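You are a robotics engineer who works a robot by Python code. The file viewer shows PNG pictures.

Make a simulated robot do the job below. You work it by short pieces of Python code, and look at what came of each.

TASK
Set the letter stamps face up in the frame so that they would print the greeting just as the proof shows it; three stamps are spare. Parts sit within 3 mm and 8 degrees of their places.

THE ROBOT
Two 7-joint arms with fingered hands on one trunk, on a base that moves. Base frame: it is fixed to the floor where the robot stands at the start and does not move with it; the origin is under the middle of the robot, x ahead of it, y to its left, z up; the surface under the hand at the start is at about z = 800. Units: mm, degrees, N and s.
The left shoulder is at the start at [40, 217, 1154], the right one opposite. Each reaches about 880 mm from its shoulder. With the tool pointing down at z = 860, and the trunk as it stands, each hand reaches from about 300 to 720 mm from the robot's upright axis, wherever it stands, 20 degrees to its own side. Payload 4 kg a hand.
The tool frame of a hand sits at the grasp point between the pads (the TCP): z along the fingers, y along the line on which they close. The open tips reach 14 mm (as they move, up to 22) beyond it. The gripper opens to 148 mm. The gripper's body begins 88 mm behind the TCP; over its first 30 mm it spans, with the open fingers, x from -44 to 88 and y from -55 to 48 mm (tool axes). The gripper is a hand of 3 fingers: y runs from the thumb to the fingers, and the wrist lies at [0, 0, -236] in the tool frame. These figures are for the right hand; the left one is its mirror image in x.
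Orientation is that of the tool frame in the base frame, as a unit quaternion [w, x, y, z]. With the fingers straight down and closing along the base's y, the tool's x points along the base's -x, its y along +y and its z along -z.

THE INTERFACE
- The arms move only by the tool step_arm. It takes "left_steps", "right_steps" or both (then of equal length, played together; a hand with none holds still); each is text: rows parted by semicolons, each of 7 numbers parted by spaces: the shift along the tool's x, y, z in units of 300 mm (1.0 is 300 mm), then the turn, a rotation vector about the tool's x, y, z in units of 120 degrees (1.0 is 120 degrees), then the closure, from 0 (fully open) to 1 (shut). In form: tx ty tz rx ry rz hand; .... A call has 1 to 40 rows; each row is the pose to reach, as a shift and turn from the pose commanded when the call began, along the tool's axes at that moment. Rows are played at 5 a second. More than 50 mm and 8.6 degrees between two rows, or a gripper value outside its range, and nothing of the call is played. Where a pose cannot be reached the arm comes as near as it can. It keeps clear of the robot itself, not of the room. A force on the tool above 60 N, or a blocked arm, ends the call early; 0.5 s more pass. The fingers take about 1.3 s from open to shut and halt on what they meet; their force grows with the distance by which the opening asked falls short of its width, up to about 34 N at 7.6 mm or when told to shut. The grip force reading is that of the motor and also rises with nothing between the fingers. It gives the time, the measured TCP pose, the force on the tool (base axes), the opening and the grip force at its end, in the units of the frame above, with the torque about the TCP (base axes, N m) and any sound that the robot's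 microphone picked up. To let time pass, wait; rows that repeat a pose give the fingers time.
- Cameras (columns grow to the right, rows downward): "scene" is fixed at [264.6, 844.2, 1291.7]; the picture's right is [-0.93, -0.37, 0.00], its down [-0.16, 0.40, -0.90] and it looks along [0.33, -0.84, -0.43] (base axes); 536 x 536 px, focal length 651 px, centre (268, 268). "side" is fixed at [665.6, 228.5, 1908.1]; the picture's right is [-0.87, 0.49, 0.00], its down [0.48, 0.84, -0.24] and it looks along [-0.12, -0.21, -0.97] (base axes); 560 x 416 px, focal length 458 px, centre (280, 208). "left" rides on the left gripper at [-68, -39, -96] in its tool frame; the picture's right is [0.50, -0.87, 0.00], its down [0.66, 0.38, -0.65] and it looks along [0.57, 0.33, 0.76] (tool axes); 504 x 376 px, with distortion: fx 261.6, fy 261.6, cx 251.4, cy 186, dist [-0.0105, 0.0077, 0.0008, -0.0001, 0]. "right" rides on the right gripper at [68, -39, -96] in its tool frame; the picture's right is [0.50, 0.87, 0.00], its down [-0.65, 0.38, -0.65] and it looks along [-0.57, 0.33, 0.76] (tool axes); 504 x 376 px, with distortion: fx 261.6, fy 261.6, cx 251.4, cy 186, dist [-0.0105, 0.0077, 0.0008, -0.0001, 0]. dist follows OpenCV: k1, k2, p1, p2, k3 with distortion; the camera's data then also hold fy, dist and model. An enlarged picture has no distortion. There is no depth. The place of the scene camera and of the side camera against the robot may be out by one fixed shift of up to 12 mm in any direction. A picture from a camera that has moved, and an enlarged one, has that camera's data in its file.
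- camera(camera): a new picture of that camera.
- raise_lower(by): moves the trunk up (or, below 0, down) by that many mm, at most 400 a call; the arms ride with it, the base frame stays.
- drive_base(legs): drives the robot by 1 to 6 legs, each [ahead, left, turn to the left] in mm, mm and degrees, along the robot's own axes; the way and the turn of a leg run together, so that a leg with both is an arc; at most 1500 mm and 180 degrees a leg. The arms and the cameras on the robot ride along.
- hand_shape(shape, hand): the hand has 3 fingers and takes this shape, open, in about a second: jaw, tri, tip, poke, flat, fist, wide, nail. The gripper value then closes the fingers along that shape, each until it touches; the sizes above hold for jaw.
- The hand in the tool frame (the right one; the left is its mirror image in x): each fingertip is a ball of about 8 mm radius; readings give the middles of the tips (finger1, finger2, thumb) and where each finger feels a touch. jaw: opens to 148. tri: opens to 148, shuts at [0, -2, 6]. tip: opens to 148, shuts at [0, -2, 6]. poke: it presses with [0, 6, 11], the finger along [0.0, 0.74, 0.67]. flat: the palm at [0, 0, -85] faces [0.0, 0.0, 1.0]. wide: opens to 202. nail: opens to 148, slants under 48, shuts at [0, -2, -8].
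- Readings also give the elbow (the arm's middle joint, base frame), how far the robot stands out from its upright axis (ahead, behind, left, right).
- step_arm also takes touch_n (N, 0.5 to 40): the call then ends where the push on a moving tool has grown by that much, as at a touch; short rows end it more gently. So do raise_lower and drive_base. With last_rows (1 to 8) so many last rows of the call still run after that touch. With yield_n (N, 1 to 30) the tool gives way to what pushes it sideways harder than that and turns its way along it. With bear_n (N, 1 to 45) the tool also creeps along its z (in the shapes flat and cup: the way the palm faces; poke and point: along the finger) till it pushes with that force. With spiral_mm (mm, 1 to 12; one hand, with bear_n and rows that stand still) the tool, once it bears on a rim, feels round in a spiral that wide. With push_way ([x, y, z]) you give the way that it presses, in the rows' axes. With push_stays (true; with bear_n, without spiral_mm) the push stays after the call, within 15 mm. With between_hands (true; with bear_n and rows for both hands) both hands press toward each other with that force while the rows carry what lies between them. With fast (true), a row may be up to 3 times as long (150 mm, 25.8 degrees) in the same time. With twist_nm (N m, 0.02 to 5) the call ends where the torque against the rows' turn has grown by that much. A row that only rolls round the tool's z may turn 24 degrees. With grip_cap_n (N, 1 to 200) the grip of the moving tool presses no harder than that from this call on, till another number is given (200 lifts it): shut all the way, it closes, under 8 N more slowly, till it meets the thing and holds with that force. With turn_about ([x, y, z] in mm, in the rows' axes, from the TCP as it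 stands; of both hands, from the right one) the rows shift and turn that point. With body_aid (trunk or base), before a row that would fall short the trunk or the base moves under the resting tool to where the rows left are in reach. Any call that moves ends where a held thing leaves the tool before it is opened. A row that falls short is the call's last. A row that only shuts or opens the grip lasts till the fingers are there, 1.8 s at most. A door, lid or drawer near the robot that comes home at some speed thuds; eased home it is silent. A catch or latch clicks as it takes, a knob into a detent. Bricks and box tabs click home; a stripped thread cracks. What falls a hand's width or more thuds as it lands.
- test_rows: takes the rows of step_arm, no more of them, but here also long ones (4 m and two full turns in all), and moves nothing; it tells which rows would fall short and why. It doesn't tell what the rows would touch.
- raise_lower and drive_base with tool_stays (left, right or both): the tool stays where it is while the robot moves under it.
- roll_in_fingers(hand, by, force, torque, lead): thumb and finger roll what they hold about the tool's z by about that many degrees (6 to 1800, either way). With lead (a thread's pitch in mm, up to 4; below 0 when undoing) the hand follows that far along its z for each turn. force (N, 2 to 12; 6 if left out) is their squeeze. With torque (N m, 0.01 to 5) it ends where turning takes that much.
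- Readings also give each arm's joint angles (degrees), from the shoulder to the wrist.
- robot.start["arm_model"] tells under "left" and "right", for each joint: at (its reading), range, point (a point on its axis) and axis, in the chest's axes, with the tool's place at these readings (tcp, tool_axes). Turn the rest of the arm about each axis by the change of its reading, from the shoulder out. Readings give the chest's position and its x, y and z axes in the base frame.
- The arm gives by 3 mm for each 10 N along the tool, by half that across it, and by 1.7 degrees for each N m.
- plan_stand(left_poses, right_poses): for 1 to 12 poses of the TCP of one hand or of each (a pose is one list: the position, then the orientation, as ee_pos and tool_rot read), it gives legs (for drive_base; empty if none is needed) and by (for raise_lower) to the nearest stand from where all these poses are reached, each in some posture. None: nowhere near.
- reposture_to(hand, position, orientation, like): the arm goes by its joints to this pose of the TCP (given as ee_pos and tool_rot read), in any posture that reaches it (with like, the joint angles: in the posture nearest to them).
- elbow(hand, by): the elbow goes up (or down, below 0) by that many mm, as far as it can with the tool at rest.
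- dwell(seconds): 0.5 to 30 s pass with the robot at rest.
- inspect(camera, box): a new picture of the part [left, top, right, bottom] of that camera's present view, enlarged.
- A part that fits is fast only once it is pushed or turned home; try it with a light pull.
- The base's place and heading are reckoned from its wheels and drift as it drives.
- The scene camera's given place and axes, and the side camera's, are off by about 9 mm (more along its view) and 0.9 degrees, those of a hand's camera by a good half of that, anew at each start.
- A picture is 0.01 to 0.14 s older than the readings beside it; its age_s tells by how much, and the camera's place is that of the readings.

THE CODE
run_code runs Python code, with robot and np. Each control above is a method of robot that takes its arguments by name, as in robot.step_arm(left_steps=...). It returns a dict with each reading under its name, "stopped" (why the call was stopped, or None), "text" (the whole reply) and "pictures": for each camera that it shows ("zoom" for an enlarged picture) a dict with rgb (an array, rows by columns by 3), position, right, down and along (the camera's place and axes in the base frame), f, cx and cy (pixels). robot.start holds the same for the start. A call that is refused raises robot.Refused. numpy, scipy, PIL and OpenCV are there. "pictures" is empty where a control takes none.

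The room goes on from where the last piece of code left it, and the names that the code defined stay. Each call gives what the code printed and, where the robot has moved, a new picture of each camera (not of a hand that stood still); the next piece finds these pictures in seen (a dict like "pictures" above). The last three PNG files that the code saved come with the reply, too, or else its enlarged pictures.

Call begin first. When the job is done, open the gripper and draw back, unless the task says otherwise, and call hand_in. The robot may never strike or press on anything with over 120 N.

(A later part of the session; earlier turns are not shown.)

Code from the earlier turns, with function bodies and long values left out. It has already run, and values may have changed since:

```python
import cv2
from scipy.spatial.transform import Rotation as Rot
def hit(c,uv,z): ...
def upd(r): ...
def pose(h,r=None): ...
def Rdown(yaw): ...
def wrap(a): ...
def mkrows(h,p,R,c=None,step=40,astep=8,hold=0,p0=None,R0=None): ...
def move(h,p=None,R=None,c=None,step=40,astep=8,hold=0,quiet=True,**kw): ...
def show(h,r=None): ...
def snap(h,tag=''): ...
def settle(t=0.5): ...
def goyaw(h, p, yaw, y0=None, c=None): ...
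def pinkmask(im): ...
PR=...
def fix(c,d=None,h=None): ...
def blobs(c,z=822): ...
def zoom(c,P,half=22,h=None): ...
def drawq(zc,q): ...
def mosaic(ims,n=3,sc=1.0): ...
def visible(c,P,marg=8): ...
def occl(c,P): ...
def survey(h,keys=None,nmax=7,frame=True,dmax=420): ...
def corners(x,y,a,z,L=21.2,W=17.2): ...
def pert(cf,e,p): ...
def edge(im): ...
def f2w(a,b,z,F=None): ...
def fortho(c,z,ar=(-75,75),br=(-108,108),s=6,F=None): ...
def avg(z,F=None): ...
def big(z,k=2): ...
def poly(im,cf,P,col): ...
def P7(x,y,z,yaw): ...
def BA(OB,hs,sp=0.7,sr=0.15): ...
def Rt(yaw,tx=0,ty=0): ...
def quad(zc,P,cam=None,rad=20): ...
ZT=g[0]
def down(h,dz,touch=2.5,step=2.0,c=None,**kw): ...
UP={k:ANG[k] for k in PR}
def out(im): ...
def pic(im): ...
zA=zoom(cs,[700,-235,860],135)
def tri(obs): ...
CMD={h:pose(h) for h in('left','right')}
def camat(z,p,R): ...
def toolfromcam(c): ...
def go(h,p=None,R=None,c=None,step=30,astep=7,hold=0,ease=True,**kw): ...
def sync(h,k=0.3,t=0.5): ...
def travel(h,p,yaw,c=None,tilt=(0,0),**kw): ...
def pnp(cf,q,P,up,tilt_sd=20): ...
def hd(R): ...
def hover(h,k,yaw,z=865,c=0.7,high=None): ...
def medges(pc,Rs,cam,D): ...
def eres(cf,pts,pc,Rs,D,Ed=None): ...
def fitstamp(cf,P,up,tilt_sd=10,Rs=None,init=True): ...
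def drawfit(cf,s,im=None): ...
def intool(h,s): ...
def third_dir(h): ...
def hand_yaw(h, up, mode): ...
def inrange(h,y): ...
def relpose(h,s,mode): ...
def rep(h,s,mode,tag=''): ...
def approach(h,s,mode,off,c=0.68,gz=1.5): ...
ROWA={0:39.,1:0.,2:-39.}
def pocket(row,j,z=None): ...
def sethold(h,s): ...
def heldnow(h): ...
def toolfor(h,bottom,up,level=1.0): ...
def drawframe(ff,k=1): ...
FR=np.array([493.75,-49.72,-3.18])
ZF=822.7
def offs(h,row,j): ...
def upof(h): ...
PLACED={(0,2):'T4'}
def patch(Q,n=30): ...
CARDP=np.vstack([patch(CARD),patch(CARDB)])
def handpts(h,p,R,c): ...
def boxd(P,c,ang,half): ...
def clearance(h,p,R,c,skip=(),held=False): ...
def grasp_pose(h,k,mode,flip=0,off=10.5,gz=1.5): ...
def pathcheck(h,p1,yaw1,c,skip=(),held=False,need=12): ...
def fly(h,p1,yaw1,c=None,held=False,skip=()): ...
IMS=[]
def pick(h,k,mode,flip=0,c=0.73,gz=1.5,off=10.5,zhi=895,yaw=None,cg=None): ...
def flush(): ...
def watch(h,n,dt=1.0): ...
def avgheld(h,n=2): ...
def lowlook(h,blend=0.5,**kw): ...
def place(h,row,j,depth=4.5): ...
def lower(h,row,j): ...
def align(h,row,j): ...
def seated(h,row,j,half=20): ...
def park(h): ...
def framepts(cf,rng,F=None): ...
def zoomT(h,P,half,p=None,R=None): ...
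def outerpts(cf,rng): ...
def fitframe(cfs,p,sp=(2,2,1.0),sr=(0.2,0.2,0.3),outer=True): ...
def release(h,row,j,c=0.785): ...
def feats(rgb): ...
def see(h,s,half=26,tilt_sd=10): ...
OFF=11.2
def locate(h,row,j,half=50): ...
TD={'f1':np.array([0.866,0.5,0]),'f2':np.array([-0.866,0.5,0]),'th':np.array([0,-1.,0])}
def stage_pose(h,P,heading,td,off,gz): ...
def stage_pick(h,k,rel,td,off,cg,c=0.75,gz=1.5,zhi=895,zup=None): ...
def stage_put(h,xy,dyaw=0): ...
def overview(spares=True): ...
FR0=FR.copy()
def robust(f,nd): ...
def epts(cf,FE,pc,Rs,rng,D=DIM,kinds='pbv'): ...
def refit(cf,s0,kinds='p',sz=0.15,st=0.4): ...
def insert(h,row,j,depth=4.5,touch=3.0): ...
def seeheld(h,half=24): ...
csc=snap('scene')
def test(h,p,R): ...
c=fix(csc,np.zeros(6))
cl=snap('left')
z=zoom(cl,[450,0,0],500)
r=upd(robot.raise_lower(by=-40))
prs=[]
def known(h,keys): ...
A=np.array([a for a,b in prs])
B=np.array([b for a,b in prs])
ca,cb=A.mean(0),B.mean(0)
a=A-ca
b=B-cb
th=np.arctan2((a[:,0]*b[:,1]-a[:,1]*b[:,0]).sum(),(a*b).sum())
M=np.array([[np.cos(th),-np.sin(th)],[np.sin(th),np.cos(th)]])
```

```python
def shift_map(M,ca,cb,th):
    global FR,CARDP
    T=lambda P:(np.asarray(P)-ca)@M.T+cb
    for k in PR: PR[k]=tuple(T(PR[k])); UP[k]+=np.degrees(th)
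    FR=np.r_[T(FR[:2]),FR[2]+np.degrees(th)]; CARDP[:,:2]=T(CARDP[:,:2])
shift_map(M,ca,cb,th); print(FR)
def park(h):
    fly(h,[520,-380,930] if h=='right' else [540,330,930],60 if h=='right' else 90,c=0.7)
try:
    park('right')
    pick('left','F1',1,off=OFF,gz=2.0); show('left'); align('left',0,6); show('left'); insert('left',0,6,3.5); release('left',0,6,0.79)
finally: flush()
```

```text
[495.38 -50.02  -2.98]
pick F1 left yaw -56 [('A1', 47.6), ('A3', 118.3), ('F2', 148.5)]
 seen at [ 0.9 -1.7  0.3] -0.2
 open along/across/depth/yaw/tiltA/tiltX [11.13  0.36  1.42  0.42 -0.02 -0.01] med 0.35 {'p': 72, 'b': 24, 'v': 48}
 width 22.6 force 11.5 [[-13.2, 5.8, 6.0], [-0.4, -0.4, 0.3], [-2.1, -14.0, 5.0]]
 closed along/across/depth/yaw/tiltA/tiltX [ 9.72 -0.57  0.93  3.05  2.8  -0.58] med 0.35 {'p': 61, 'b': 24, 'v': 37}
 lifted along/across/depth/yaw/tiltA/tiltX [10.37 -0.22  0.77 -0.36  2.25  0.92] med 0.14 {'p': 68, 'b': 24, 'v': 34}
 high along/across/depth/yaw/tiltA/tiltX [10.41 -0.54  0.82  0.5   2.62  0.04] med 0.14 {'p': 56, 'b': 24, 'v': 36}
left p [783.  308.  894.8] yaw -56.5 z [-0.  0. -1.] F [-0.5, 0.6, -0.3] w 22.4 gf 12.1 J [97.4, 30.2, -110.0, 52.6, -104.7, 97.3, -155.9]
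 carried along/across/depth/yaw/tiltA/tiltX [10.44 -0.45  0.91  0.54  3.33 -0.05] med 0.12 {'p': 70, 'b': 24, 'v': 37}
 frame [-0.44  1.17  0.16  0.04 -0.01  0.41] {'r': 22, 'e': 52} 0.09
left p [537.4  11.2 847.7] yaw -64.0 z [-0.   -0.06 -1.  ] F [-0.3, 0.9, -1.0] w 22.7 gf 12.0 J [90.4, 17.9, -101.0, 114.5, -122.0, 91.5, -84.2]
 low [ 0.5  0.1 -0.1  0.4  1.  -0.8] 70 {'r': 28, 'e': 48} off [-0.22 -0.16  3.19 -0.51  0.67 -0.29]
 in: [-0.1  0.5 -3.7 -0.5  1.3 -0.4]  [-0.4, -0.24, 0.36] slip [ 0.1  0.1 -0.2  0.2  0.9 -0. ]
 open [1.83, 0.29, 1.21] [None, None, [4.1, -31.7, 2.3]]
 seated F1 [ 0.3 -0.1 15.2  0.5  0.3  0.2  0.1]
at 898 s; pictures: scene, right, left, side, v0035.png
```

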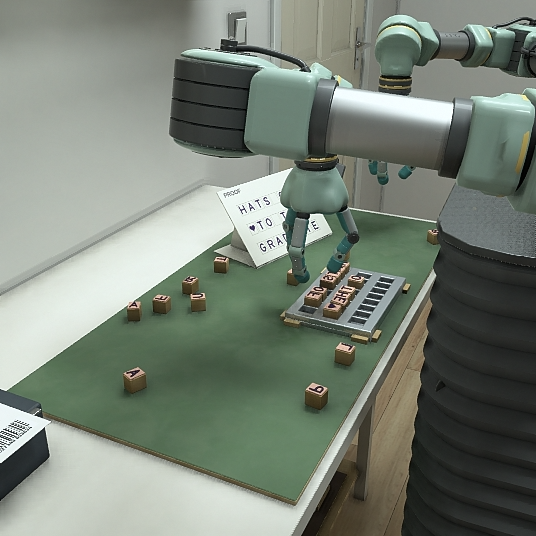

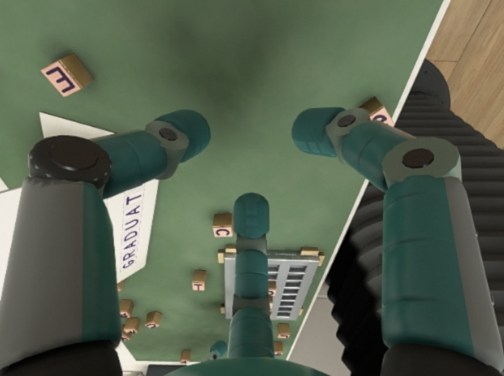

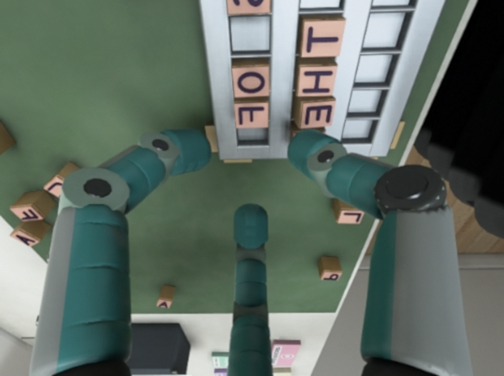

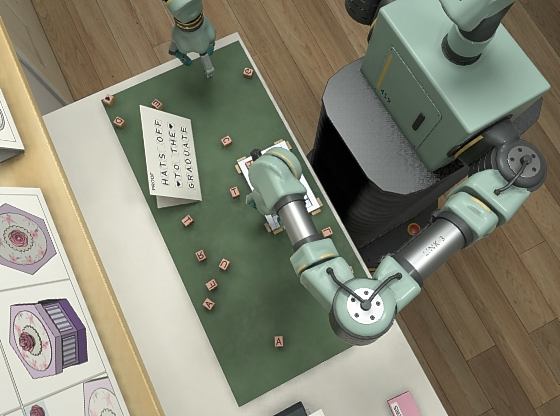

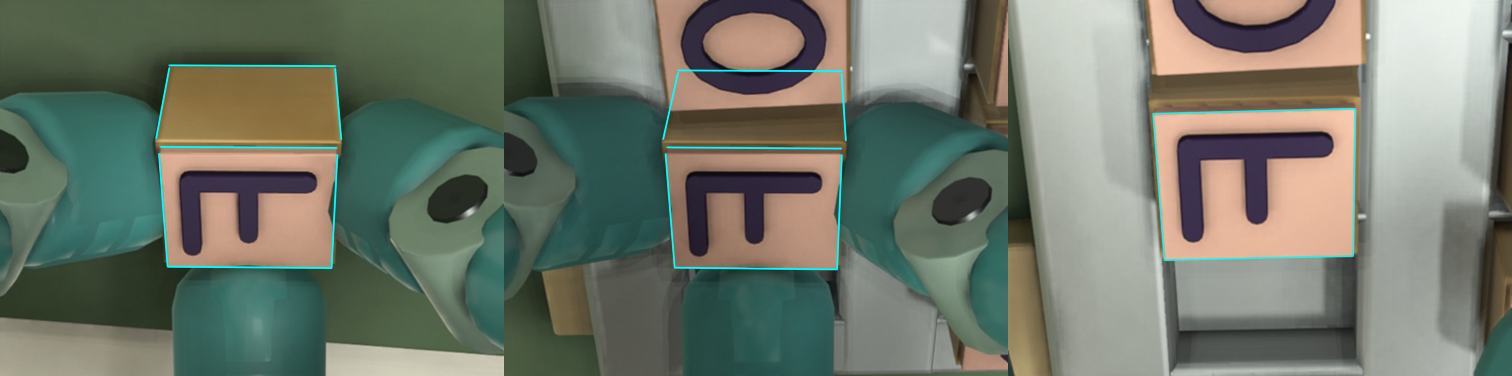

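```python
try:
    pick('left','A1',0,off=OFF,gz=2.0); align('left',2,2); show('left'); insert('left',2,2,3.5); release('left',2,2,0.79)
    pick('left','F2',1,off=OFF,gz=2.0,c=0.745); align('left',0,7); insert('left',0,7,3.5); release('left',0,7,0.79)
finally: flush()
```

```text
pick A1 left yaw 3 [('A3', 130.5), ('F2', 142.6), ('U', 152.2)]
 seen at [-0.5 -0.1  0.2] -0.2
 open along/across/depth/yaw/tiltA/tiltX [11.15 -0.09  1.77 -0.02 -0.11  0.18] med 0.16 {'p': 89, 'b': 24, 'v': 48}
 width 21.7 force 9.3 [[-14.4, 5.7, 5.2], [-0.4, -0.2, 1.1], [-3.5, -13.4, 5.6]]
 closed along/across/depth/yaw/tiltA/tiltX [10.29  0.4   0.81 -0.73  3.94 -0.01] med 0.15 {'p': 69, 'b': 24, 'v': 36}
 lifted along/across/depth/yaw/tiltA/tiltX [10.39  0.09  0.84 -0.98  2.91 -0.39] med 0.10 {'p': 74, 'b': 24, 'v': 36}
 high along/across/depth/yaw/tiltA/tiltX [10.25  0.24  0.92 -0.48  3.99 -0.28] med 0.09 {'p': 71, 'b': 24, 'v': 37}
 carried along/across/depth/yaw/tiltA/tiltX [10.27  0.53  0.71 -0.54  5.72  0.46] med 0.14 {'p': 53, 'b': 24, 'v': 38}
 frame [-1.22 -0.44 -0.61  0.16 -0.   -0.04] {'r': 33, 'e': 65} 0.11
left p [456.1 -88.7 847. ] yaw 116.9 z [-0.    0.1  -0.99] F [0.8, 0.1, -0.3] w 21.5 gf 10.1 J [77.4, -5.0, -88.6, 108.8, -143.9, 127.0, 95.4]
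 low [ 0.8  0.  -0.2  1.8  1.4  0.4] 64 {'r': 47, 'e': 64} off [ 0.02  0.24  3.1   0.26  0.98 -1.4 ]
 in: [ 0.   0.5 -3.7  1.3  0.8 -1.2]  [-0.38, 0.01, -0.16] slip [-0.3 -0.4 -0.4 -0.3 -0.3  1.5]
 open [-3.63, -0.6, 3.1] [None, None, [3.9, -33.7, 0.9]]
 seated A1 [-0.5  0.2 15.4  0.4 -0.1 -0.3  0.1]
pick F2 left yaw 124 [('R', 5.2), ('A3', 6.2), ('U', 12.6)]
 seen at [-0.5  0.8  1.1] -0.1
 open along/across/depth/yaw/tiltA/tiltX [11.96 -0.24  2.05  0.03  0.01  0.01] med 0.16 {'p': 93, 'b': 24, 'v': 48}
 width 22.0 force 9.2 [[-13.8, 6.5, 4.8], None, [-2.9, -13.9, 6.9]]
 closed along/across/depth/yaw/tiltA/tiltX [10.01  0.76  0.85  1.55  1.64 -0.5 ] med 0.13 {'p': 69, 'b': 24, 'v': 40}
 lifted along/across/depth/yaw/tiltA/tiltX [10.01  0.78  0.81  1.57  1.38 -0.35] med 0.11 {'p': 69, 'b': 24, 'v': 41}
 high along/across/depth/yaw/tiltA/tiltX [ 9.97  0.78  0.87  1.58  1.45 -0.35] med 0.16 {'p': 59, 'b': 24, 'v': 39}
 carried along/across/depth/yaw/tiltA/tiltX [10.07  1.01  0.75  0.62  3.64  0.72] med 0.13 {'p': 67, 'b': 24, 'v': 31}
 frame [0.71 1.13 0.47 0.02 0.01 0.12] {'r': 20, 'e': 35} 0.09
 low [-0.1 -0.3 -0.2 -0.1  0.3 -1.5] 61 {'r': 15, 'e': 33} off [-0.98 -0.88  3.06 -0.86  0.19  0.04]
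 low [-0.  -0.  -0.1  0.   0.  -0.4] 68 {'r': 15, 'e': 33} off [ 0.23 -0.12  2.86 -0.18 -0.01 -0.01]
 in: [-0.3 -0.4 -3.6 -0.1 -0.6  1.5]  [0.21, 0.22, -0.21] slip [-0.2  0.3 -0.2 -2.1 -0.9 -0.1]
 open [2.64, 0.45, 2.05] [None, None, [3.8, -31.0, 1.2]]
 seated F2 [-0.4  0.2 15.8  0.6 -0.4  0.5  0.1]
at 973 s; pictures: scene, left, side, v0036.png
```

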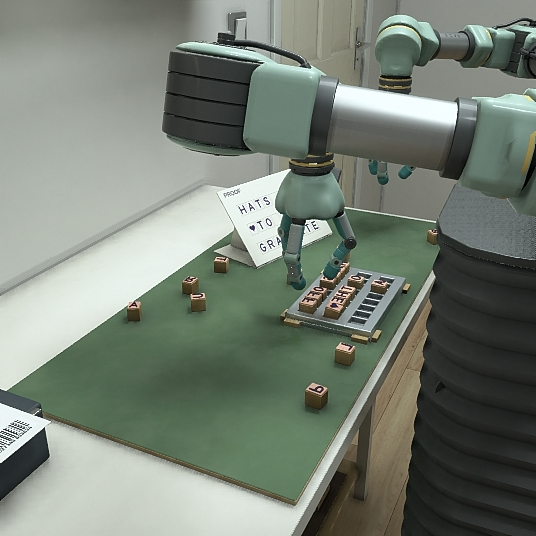

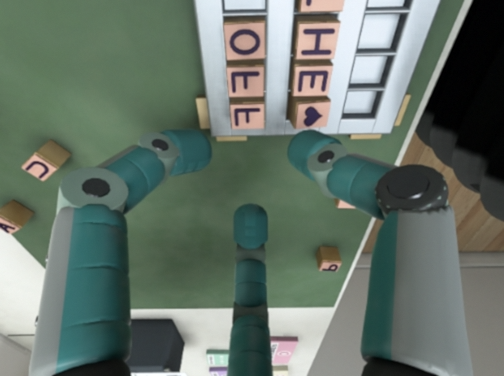

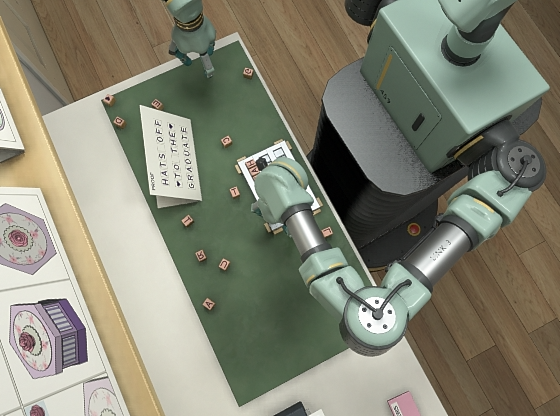

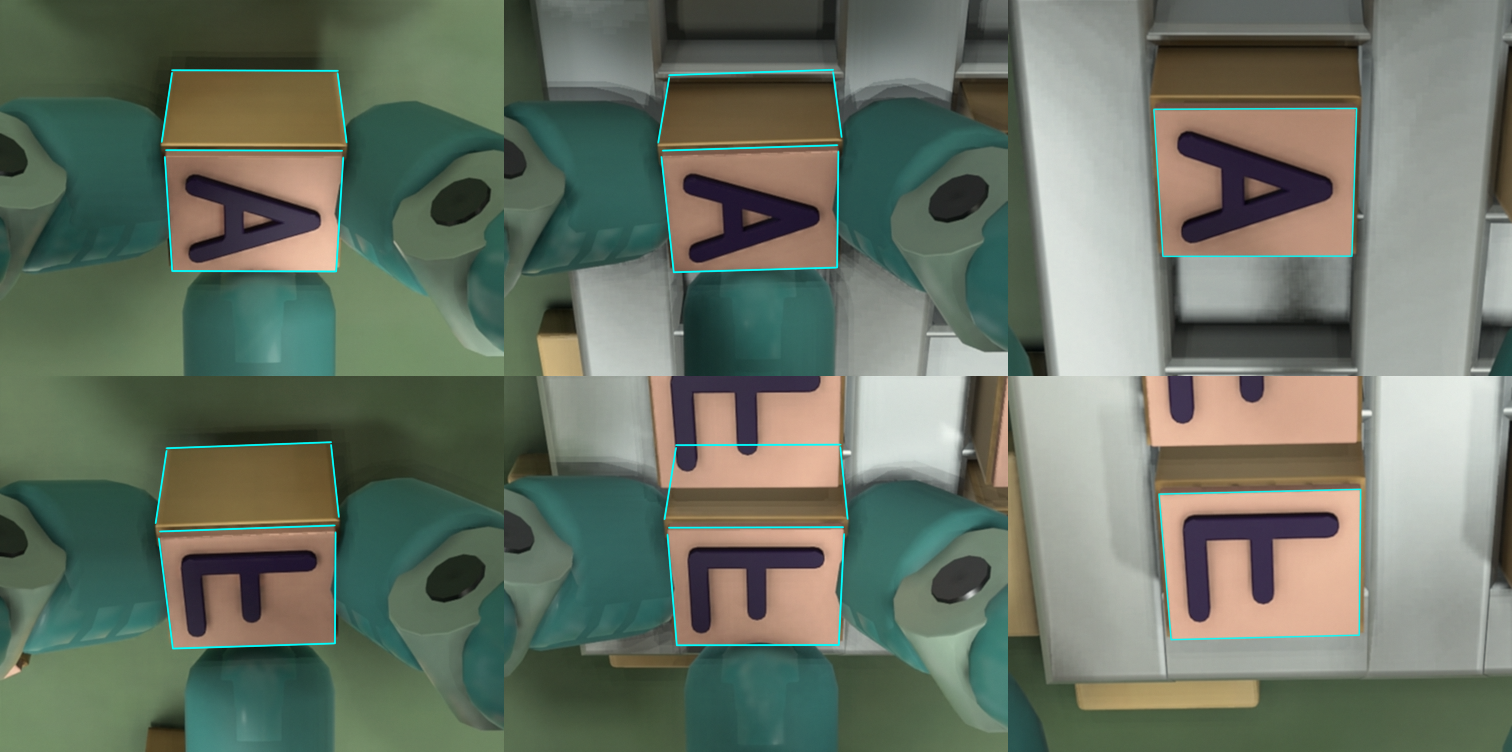

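```python
for k,hs in(('T1',['left','right']),('E2',['right']),('V2',['right'])):
    res=[]
    for h in hs:
        for rel in(0,90,180,270):
            for n,td in TD.items():
                pg,R,yaw=stage_pose(h,[*PR[k],ZT],UP[k]+rel,td,13 if rel%180==0 else 11.2,1.5)
                w=min([clearance(h,pg+[0,0,dz],R,0.75,[k])[0] for dz in(0,15,30,50,70)],key=lambda a:a[1])
                res.append((w[1],h,rel,n,round(yaw),w[0],'far' if np.allclose(td,third_dir(h)) else ''))
    print(k,sorted(res,reverse=True)[:9])
```

```text
T1 [(15.6, 'right', 270, 'f1', -48, 'card', ''), (12.9, 'right', 270, 'th', 192, 'card', ''), (12.9, 'left', 270, 'th', 192, 'card', ''), (12.9, 'left', 270, 'f2', 72, 'card', ''), (4.9, 'right', 0, 'th', 282, 'card', ''), (4.9, 'right', 0, 'f2', 162, 'card', 'far'), (4.9, 'right', 0, 'f1', 42, 'card', ''), (4.9, 'left', 0, 'th', -78, 'card', ''), (4.9, 'left', 0, 'f2', 162, 'card', '')]
E2 [(7.7, 'right', 90, 'th', 112, 'card', ''), (7.7, 'right', 90, 'f2', -8, 'card', 'far'), (5.6, 'right', 90, 'f1', 232, 'card', ''), (-0.7, 'right', 0, 'th', 22, 'card', ''), (-0.7, 'right', 0, 'f2', 262, 'card', 'far'), (-0.7, 'right', 0, 'f1', 142, 'card', ''), (-4.8, 'right', 270, 'th', 292, 'card', ''), (-4.8, 'right', 270, 'f2', 172, 'card', 'far'), (-4.8, 'right', 270, 'f1', 52, 'card', '')]
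V2 [(32.2, 'right', 270, 'f1', 152, 'D', ''), (29.6, 'right', 0, 'f1', 242, 'D', ''), (29.5, 'right', 0, 'th', 122, 'D', ''), (29.5, 'right', 0, 'f2', 2, 'D', 'far'), (28.7, 'right', 270, 'th', 32, 'D', ''), (28.7, 'right', 270, 'f2', 272, 'D', 'far'), (23.3, 'right', 180, 'f2', 182, 'D', 'far'), (22.2, 'right', 90, 'th', 212, 'D', ''), (21.7, 'right', 90, 'f2', 92, 'D', 'far')]
at 973 s; pictures: none, as the robot has not moved
```

```python
def cardcheck():
    c=snap('side'); z=zoom(c,[700,-235,860],135); d=cv2.absdiff(cv2.GaussianBlur(z['rgb'],(0,0),1),cv2.GaussianBlur(zA['rgb'],(0,0),1)); IMS.append(((z['rgb'].astype(int)+zA['rgb'])//2).astype(np.uint8))
try:
    stage_pick('left','T1',270,TD['th'],11.2,0.866,zhi=960); show('left'); stage_put('left',(630,140),-150); cardcheck()
finally: flush()
```

```text
shift T1 left yaw 192 [('card', 12.9), ('R', 27.6), ('U', 65.4)]
 seen at [ 1.3  1.3 -0.9] 0.1 {'p': 87, 'b': 48, 'v': 31}
 seen at [ 0.6  2.  -0.7] 0.7 {'p': 84, 'b': 33, 'v': 31}
 width 23.0 force 12.0 [[-11.4, 5.2, 3.7], [11.6, 3.7, 4.0], [-0.8, -3.6, 1.9]]
 lifted: width 23.1 force 12.3 (array([-1.7,  5.8,  3.6]), -0.9, array([ 1. , -5.3]), {'p': 84, 'b': 17, 'v': 0})
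left p [730.1 -66.5 959.6] yaw -167.6 z [-0. -0. -1.] F [-1.1, -0.1, -0.8] w 22.5 gf 12.3 J [93.5, -7.3, -82.1, 46.4, -133.9, 120.5, 115.0]
 put [('U', 43.4), ('frame', 75.9), ('in:F2', 89.7)]
 no touch [ 0.   0.  -0.5]
 now at [628.3 139.8 828.1] 41.0 0.35822199692184736 {'p': 90, 'b': 47, 'v': 38}
at 1018 s; pictures: scene, left, side, v0037.png
```

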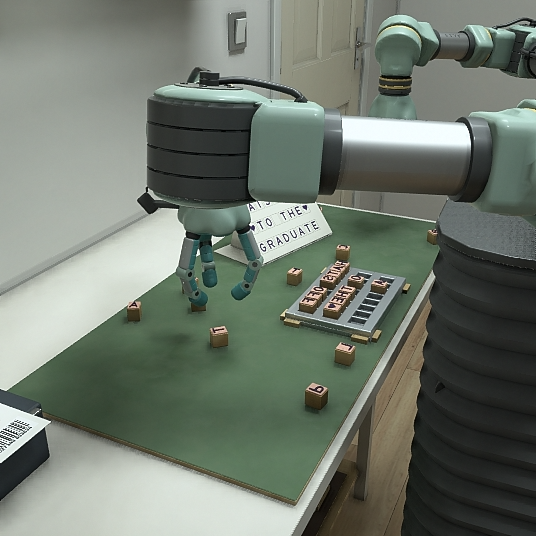

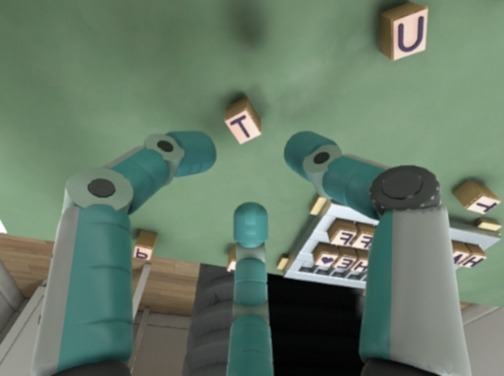

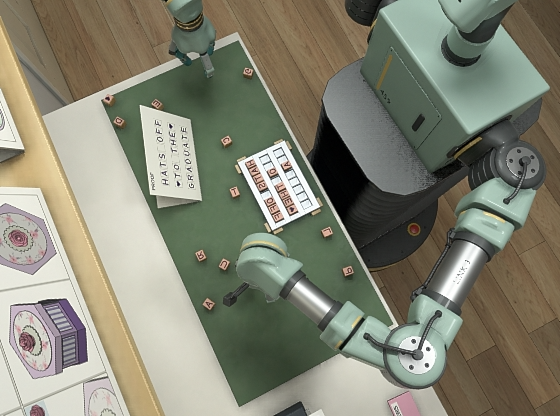

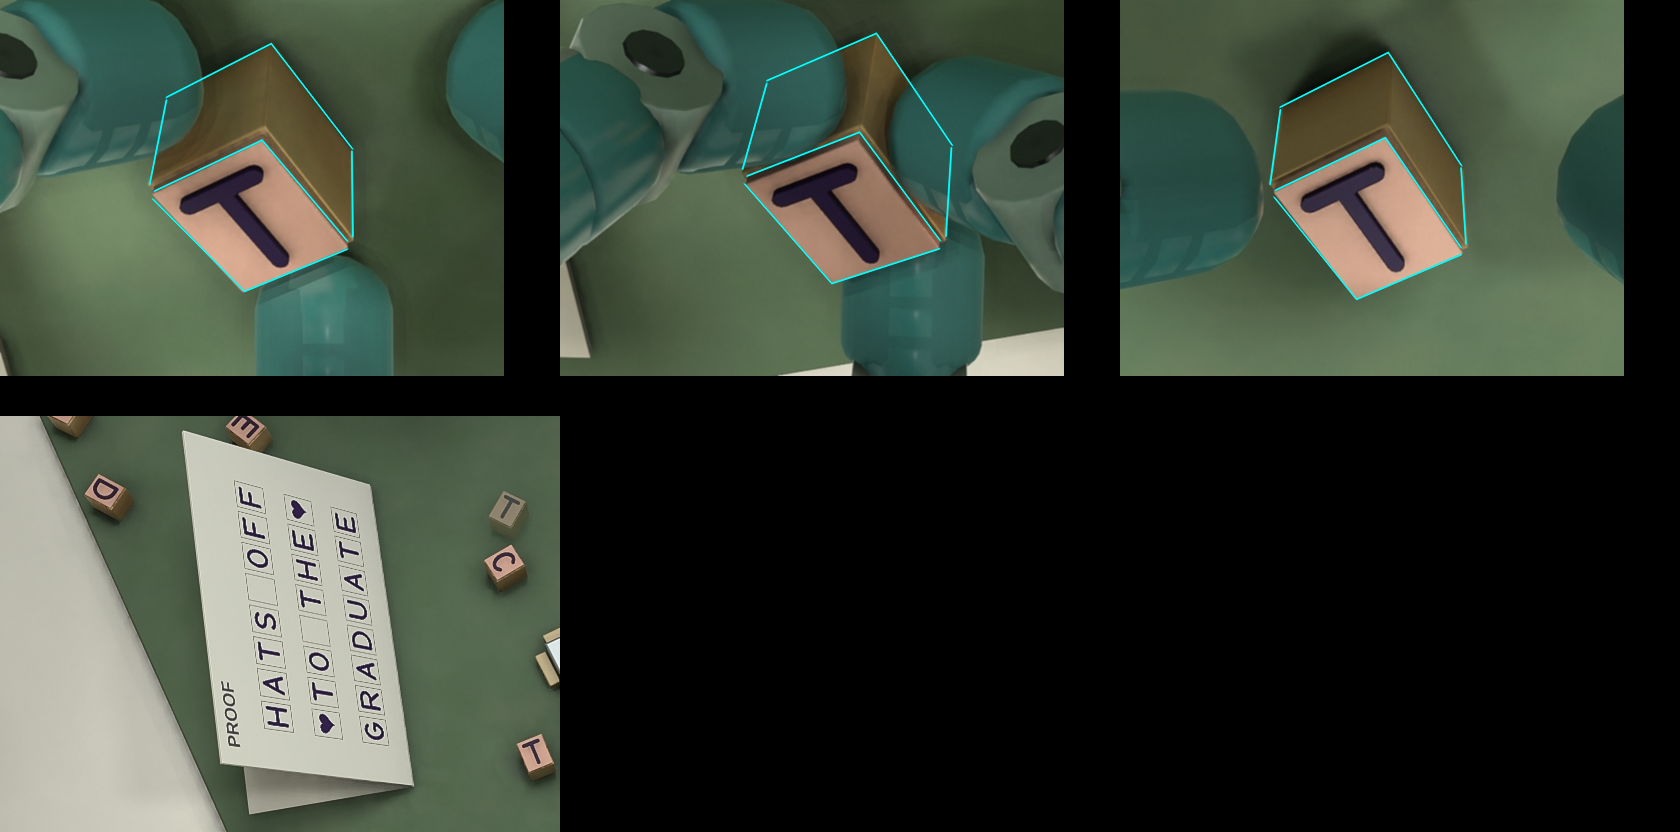

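```python
try:
    pick('left','T1',0,off=OFF,gz=2.2); align('left',1,1); show('left'); insert('left',1,1,3.2); release('left',1,1,0.79)
    for j in(0,):
        p,R,y=grasp_pose('left','T2',0); print(test('left',pocket(1,0,845)+[0,-10,0],Rdown(117)),test('left',pocket(2,0,845)+[0,-10,0],Rdown(117)))
    park('left')
finally: flush()
```

```text
pick T1 left yaw 161 [('U', 36.7), ('frame', 75.0), ('in:F2', 88.5)]
 seen at [ 1.4 -0.1  0.3] -0.2
 open along/across/depth/yaw/tiltA/tiltX [10.59  0.12  1.99  0.15  0.    0.01] med 0.13 {'p': 92, 'b': 24, 'v': 48}
 width 22.9 force 12.1 [[-13.2, 4.7, 5.5], [0.6, 0.3, -0.3], [-2.2, -14.5, 5.0]]
 closed along/across/depth/yaw/tiltA/tiltX [ 9.5  -0.02  0.94  1.68  3.93 -0.18] med 0.34 {'p': 57, 'b': 24, 'v': 32}
 lifted along/across/depth/yaw/tiltA/tiltX [ 9.83 -0.3   1.    0.36  2.89 -0.24] med 0.12 {'p': 70, 'b': 24, 'v': 34}
 high along/across/depth/yaw/tiltA/tiltX [ 9.75 -0.39  1.18  0.41  2.62 -0.2 ] med 0.16 {'p': 71, 'b': 24, 'v': 33}
 carried along/across/depth/yaw/tiltA/tiltX [ 9.69 -0.44  1.24  0.23  2.8  -0.33] med 0.13 {'p': 60, 'b': 24, 'v': 35}
 frame [-0.31 -1.33  0.51 -0.06 -0.04  0.11] {'r': 19, 'e': 45} 0.13
left p [ 491.6 -112.8  849. ] yaw 116.6 z [ 0.01  0.05 -1.  ] F [0.4, -0.2, -0.2] w 23.6 gf 11.7 J [82.9, -5.4, -91.1, 101.6, -135.0, 114.9, 95.5]
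 low [-0.1 -0.2 -0.  -0.  -0.4  0.1] 63 {'r': 21, 'e': 44} off [-0.01 -0.72  3.23  0.18 -0.29  0.05]
 low [ 0.1  0.  -0.1  0.4  0.2  0.1] 61 {'r': 19, 'e': 38} off [ 0.5   0.98  2.7   0.13  0.1  -0.25]
 low [ 0.  -0.  -0.1  0.1  0.1  0. ] 60 {'r': 21, 'e': 40} off [-0.15 -0.01  2.98  0.21  0.04 -0.08]
 in: [-0.4 -0.2 -0.4  0.4 -0.1  0.3] touch [0.36, 0.47, 0.56] slip [ 0.  -0.  -0.1 -0.6 -0.1  0.1]
 again along/across/depth/yaw/tiltA/tiltX [ 9.89 -0.29  0.72  0.33  2.74  0.37] med 0.21 {'p': 60, 'b': 24, 'v': 34}
 frame [-0.05  0.11  0.02 -0.06 -0.09  0.06] {'r': 18, 'e': 43} 0.11
 low [-0.2  0.1  0.1 -0.1  1.  -0.8] 63 {'r': 20, 'e': 44} off [-0.65  0.38  3.5  -0.72  0.65  0.07]
 low [-0.1  0.   0.   0.   0.4 -0.2] 61 {'r': 21, 'e': 46} off [-0.31  0.13  3.1  -0.33  0.27 -0.  ]
 in: [-0.  -0.4  0.5  0.3 -0.2 -0.1] touch [0.52, 1.35, 1.66] slip [ 0.2 -0.5 -0.6  0.2 -0.7  0.9]
Traceback (most recent call last):
  File "code74", line 3, in <module>
    pick('left','T1',0,off=OFF,gz=2.2); align('left',1,1); show('left'); insert('left',1,1,3.2); release('left',1,1,0.79)
                                                                         ~~~~~~^^^^^^^^^^^^^^^^
  File "code63", line 47, in insert
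    raise RuntimeError('not in the pocket')
RuntimeError: not in the pocket
at 1062 s; pictures: scene, left, side, v0038.png
```

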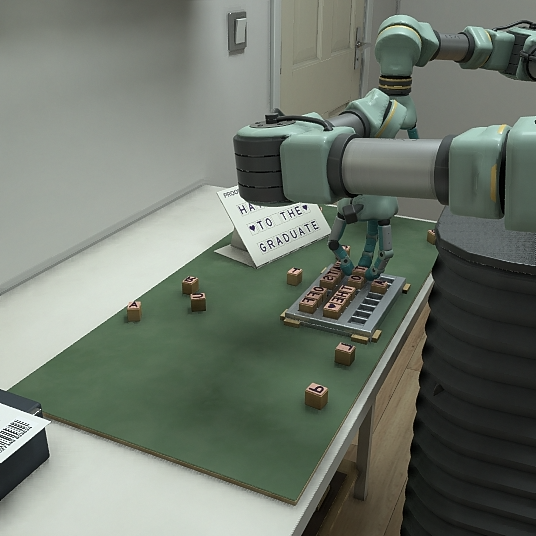

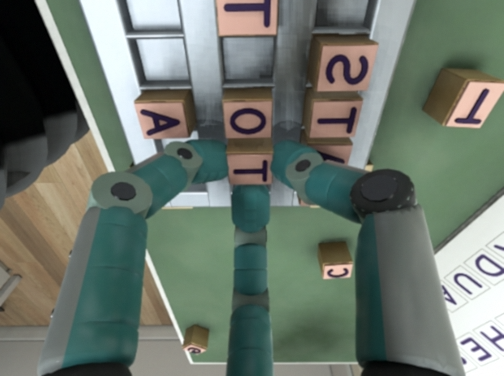

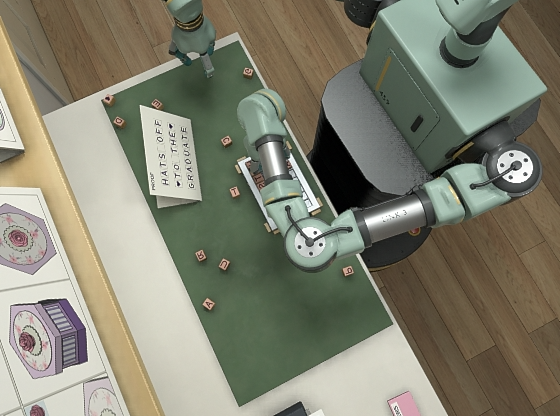

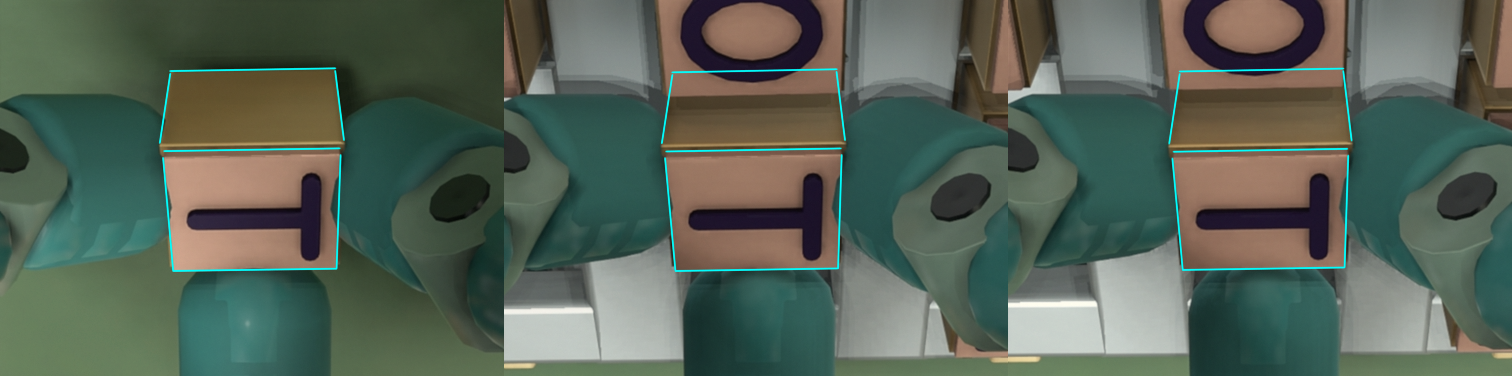

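```python
h='left'; r=settle(); print(r[h+'_mean force'],r.get(h+'_touch'),r[h+'_fingertips'])
go(h,CMD[h][0]+[0,0,3],step=1.5); r=settle(); print(r[h+'_mean force'],r.get(h+'_touch'))
ff=locate(h,1,1); print(ff['x'],ff['n'],ff['med']); pic(drawframe(ff,2))
for rj in((1,2),(2,2),(0,3),(1,4)): print(rj,seated(h,*rj)[0])
s,im,d=lowlook(h,0.7,sz=0.4,st=2); print(d,offs(h,1,1))
P=np.array([a[0] for a in ff['all']]); kk=np.array([a[3]+('o' if len(a)>5 else '') for a in ff['all']]); loc=Rot.from_euler('z',-FR[2],degrees=True).apply(P-[*FR[:2],0])
for k in('r','ro'):
    m=kk==k
    for b in np.unique(loc[m,1].round(0)): mm=m&(loc[:,1].round(0)==b); print(k,b,mm.sum(),ff['eall'][mm].round(2))
```

```text
[0.43, 1.31, 1.36] [[-14.4, 5.2, 5.1], None, [-2.0, -14.3, 4.8]] [[-16.1, 9.2, 5.8], [6.7, 3.7, 0.1], [-0.8, -19.0, 4.8]]
[-0.17, -0.07, -0.1] [[-12.8, 5.2, 5.0], [0.5, 0.3, 0.1], [-2.4, -13.6, 4.4]]
[ 0.05  0.54 -0.61  0.01  0.03  0.02] {'r': 19, 'e': 45} 0.1515340085057761
(1, 2) [-0.59  0.41 15.07  0.65 -0.38  0.3   0.13]
(2, 2) [ 0.25  0.78 15.82 -0.19  0.99 -0.73  0.29]
(0, 3) [ 0.05  0.23 14.75  0.53 -0.55  1.01  0.24]
(1, 4) None
[-0.3   0.05  0.13 -1.8   1.27  0.23] [-0.54 -0.29  2.95  0.5   0.71  1.12]
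r 0.0 5 [-0.07 -0.04 -0.02 -0.01 -0.01]
ro -98.0 16 [-0.3  -0.19 -0.12 -0.07 -0.03 -0.04  0.03  0.09 -0.12 -0.25  0.29 -0.07 -0.02  0.31  0.43  0.43]
at 1064 s; pictures: scene, side, v0039.png
```

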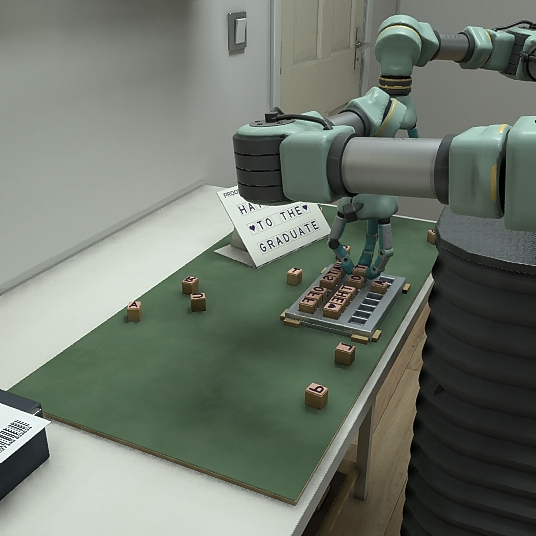

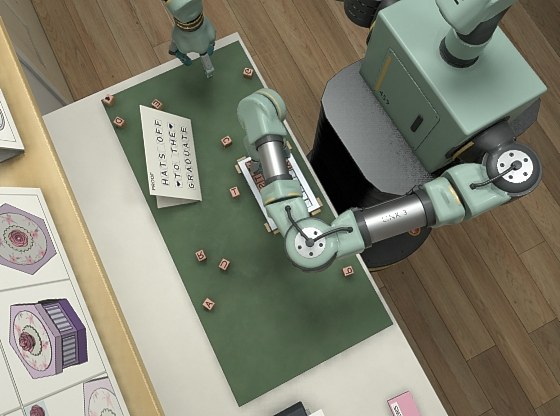

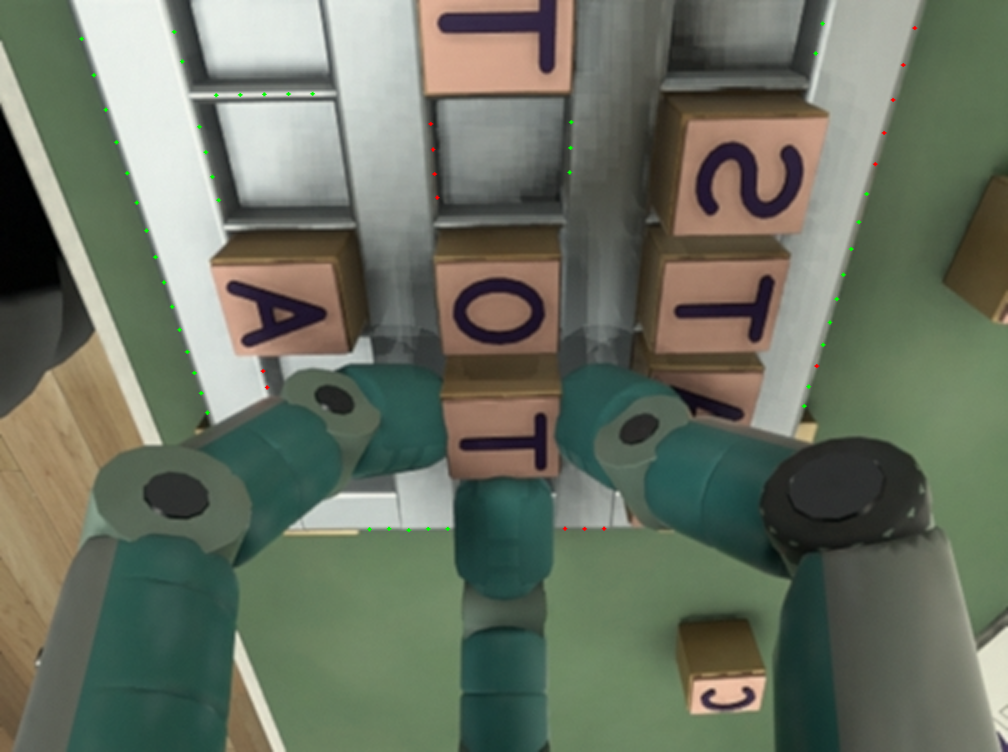

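```python
def insert(h,row,j,depth=4.5,touch=3.0,bias=(0,0)):
    tries=0; n=0; bias=np.array(bias,float); Rf=Rot.from_euler('z',FR[2],degrees=True)
    for it in range(14):
        settle(); s,im,d=lowlook(h,0.7,sz=0.4,st=2); ff=locate(h,row,j); o=offs(h,row,j); o[:2]-=bias; n+=1
        print(' low',d if d is None else d.round(1),s and s['n']['p'],ff['n'],'off',o.round(2))
        if d is None or abs(d[2])>1.5: IMS.append(im); raise RuntimeError('stamp not seen well')
        tol=0.4 if n<4 else 0.55
        if abs(o[:2]).max()>tol or abs(o[3])>1.3 or abs(o[4:]).max()>2:
            p,R=toolfor(h,pocket(row,j,ZF+3)+Rf.apply([*(bias+0.25*o[:2]),0]),FR[2]); go(h,p,R); continue
        p,R=CMD[h]; dp=Rf.apply([-0.6*o[0],-0.6*o[1],-depth-o[2]])
        r=go(h,p+dp,R,step=1.5,touch_n=touch); st=r['stopped']; r=settle(); ff=locate(h,row,j)
        s,im,d=lowlook(h,0.7,sz=1,st=4); o=offs(h,row,j); F=Rf.inv().apply(r[h+'_mean force'])
        print(' in:',o.round(1),'touch' if st else '',F.round(1),'slip',d if d is None else d.round(1),r.get(h+'_touch') if st else '')
        IMS.append(im)
        if d is not None and o[2]<-1.8 and abs(o[4:]).max()<5: return
        tries+=1; n=0
        if tries>=3 or d is None: break
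        bias=bias+np.where(abs(F[:2])>0.45,np.sign(F[:2])*0.35,0); print(' aim now',bias)
        go(h,CMD[h][0]+[0,0,3-o[2]],step=2)
    raise RuntimeError('not in the pocket')
try:
    insert('left',1,1,3.2,bias=(0.15,0.5)); release('left',1,1,0.79)
    print(test('left',pocket(1,0,845)+[0,-10,0],Rdown(117)),test('left',pocket(2,0,845)+[0,-10,0],Rdown(117)))
    for rj in((1,2),(0,1),(0,2),(2,2)): print(rj,seated(h,*rj)[0])
    park('left')
finally: flush()
```

```text
low [-0.2 -0.3 -0.   0.   0.4 -0.2] 64 {'r': 17, 'e': 45} off [-1.22 -1.43  3.51  0.29  0.97  1.06]
 low [ 0.1 -0.2 -0.1  0.3 -1.2  1.4] 62 {'r': 20, 'e': 41} off [ 0.86 -0.57  3.04  1.05 -0.86 -0.17]
 low [-0.3 -0.   0.   0.5  0.8 -0.8] 65 {'r': 18, 'e': 46} off [-0.97 -0.07  2.63 -0.51  0.54 -0.32]
 low [ 0.   0.3  0.   0.1  0.5 -0.5] 65 {'r': 20, 'e': 41} off [-0.1   0.09  3.27 -0.34  0.38 -0.07]
 in: [ 0.2  0.4 -3.5  0.  -1.1  1. ]  [-1.  -0.1 -0.1] slip [-0.2 -0.1 -0.4 -1.5 -2.   0.6] 
 open [-2.0, -0.11, 1.79] [None, None, [3.4, -30.8, 2.2]]
 seated T1 [-0.1 -0.1 14.9  1.1 -0.2  0.6  0.2]
every row is in reach every row is in reach
(1, 2) [-0.55  0.2  15.29  0.41 -0.5   0.28  0.13]
(0, 1) [ 2.37  0.5  17.42 -0.03  8.65 -0.17  0.26]
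(0, 2) [-0.61  0.29 16.41  0.76 -0.96 -0.68  0.1 ]
(2, 2) [-0.43  0.56 15.09  0.23 -0.54  0.31  0.4 ]
at 1081 s; pictures: scene, left, side, v0040.png
```

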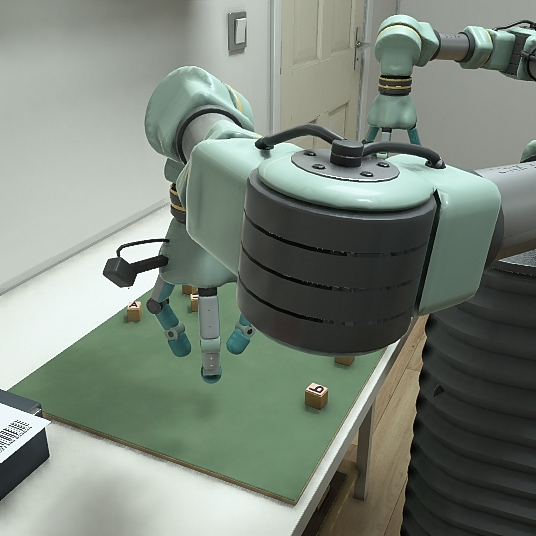

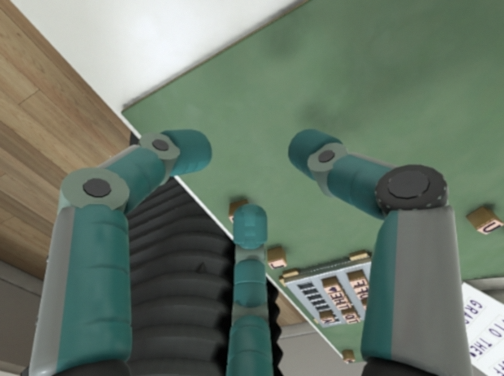

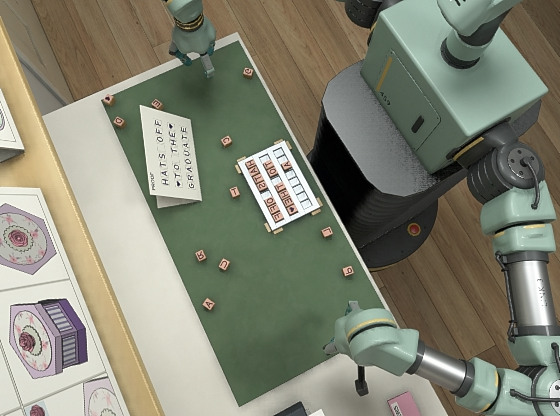

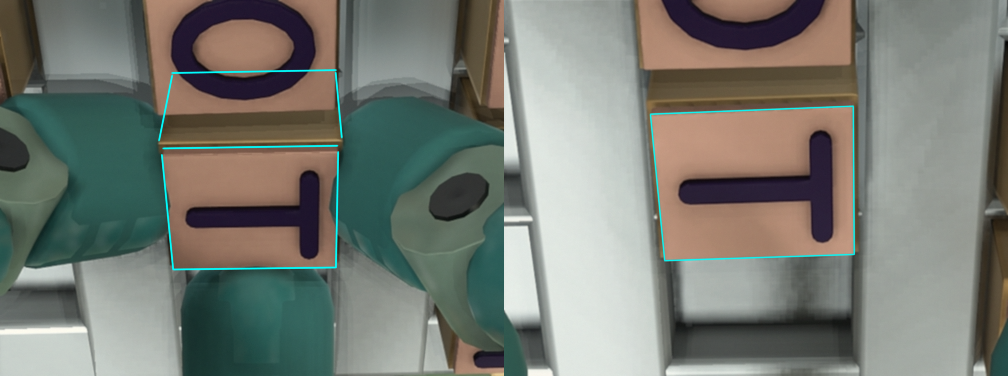

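```python
AUD={}
def audit(keys=None,show_=True):
    c=snap('side'); Rf=Rot.from_euler('z',-FR0[2],degrees=True); zs={}
    for (row,j) in sorted(keys or PLACED):
        key=j//3; P=f2w(ROWA[row],-75.25+21.5*j,838.1,FR0)
        z=zoom(c,P,20); q=quad(z,P,rad=10)
        if q is None: print((row,j),PLACED[row,j],None); continue
        d=Rf.apply([*(q['c']-P[:2]),0])[:2]; AUD[row,j]=d
        print((row,j),PLACED[row,j],d.round(1),'yaw %.1f'%(wrap(2*(q['ang']-FR0[2]))/2),'L %.2f W %.2f q %.1f'%(q['L'],q['W'],q['q']))
    if show_:
        z=zoom(c,[*FR0[:2],830],112); pic(fortho(fix(z),838,(-75,75),(-108,108),5,F=FR0))
audit()
```

```text
(0, 0) H2 [-0.9  0.1] yaw 0.0 L 21.52 W 16.57 q 0.8
(0, 1) A2 [2.1 0. ] yaw 2.2 L 21.31 W 16.79 q 0.6
(0, 2) T4 [-0.8  0.1] yaw 0.7 L 21.53 W 16.74 q 0.8
(0, 3) S [-0.  0.] yaw 0.3 L 20.88 W 16.83 q 0.8
(0, 5) O2 [-0.6 -0.1] yaw 1.7 L 21.52 W 16.76 q 0.7
(0, 6) F1 [ 0.1 -0.4] yaw 0.2 L 20.87 W 16.83 q 0.9
(0, 7) F2 [-0.7  0. ] yaw 0.4 L 21.51 W 16.91 q 1.0
(1, 1) T1 [-0.4  0.3] yaw 1.0 L 21.39 W 16.55 q 0.9
(1, 2) O1 [-0.8  0.3] yaw 0.4 L 21.23 W 16.82 q 0.8
(1, 4) T3 [-0.2 -0.3] yaw -0.0 L 21.42 W 16.70 q 0.7
(1, 5) H1 [-0.2  0.3] yaw -0.1 L 21.40 W 16.81 q 0.8
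(1, 6) E1 [-0.3 -0.3] yaw 0.1 L 21.37 W 16.87 q 0.9
(1, 7) V1 [-0.2 -0.5] yaw 0.6 L 21.40 W 16.89 q 0.8
(2, 2) A1 [-0.7  0.7] yaw 0.0 L 21.20 W 16.67 q 0.8
at 1081 s; pictures: v0041.png
```

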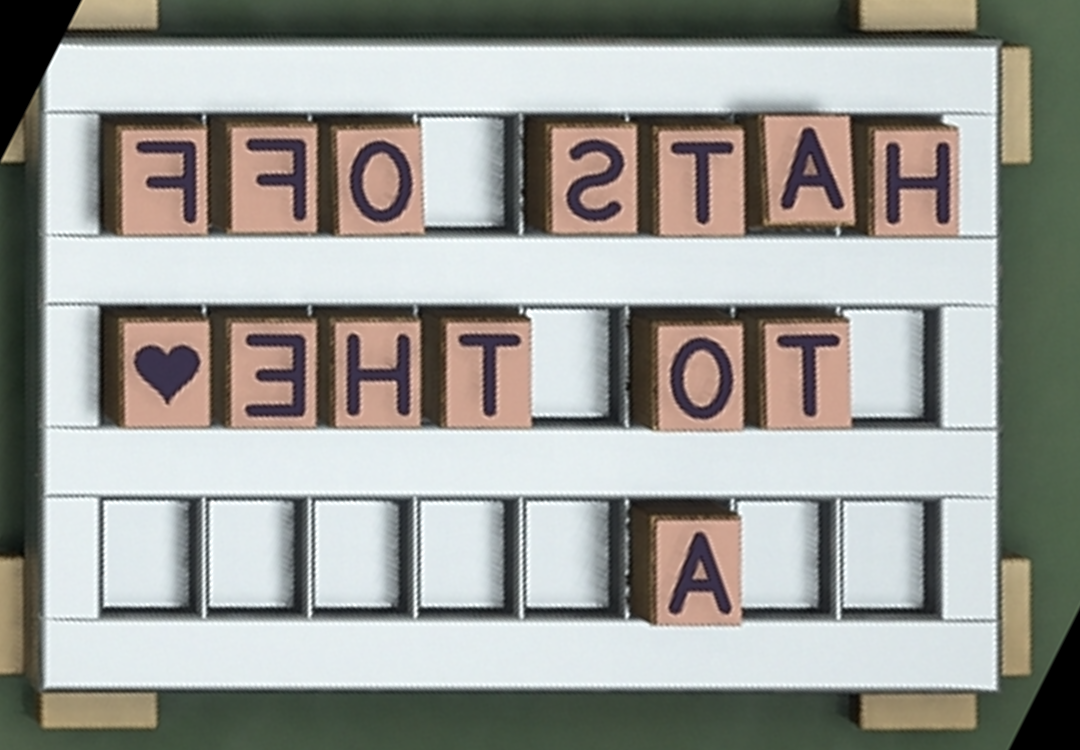

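```python
def press(h,row,j,da=0,db=0,yaw=27,F=4):
    Rf=Rot.from_euler('z',FR[2],degrees=True); P=pocket(row,j)+Rf.apply([da,db,0])
    fly(h,[P[0],P[1],895],yaw,c=0.7); locate(h,row,j); o,im=seated(h,row,j); print('before',o); IMS.append(im)
    go(h,c=1.0,grip_cap_n=6); r=settle(1.0); print(r[h+'_fingertips'])
    go(h,[P[0],P[1],864],Rdown(yaw),step=8,touch_n=3)
    r=go(h,[P[0],P[1],849.5],step=0.8,touch_n=F); print('touch' if r['stopped'] else 'no touch',CMD[h][0]); r=settle(); print(r[h+'_mean force'],r.get(h+'_touch'))
    go(h,[P[0],P[1],895],step=8); go(h,c=0.7,hold=2); settle(); locate(h,row,j); o,im=seated(h,row,j); print('after',o); IMS.append(im)
try: press('right',0,1,da=-2.5)
finally: flush()
```

```text
before [ 2.8   0.06 16.29  0.13  9.12  0.2   0.19]
[[6.3, 2.5, 6.2], [-6.0, 4.3, 6.9], [0.0, -7.0, 5.6]]
touch [ 529.04 -105.59  855.1 ]
[0.05, 0.31, 0.61] None
after [ 0.28 -0.07 14.82  0.27  0.07 -0.19  0.18]
at 1099 s; pictures: scene, right, side, v0042.png
```

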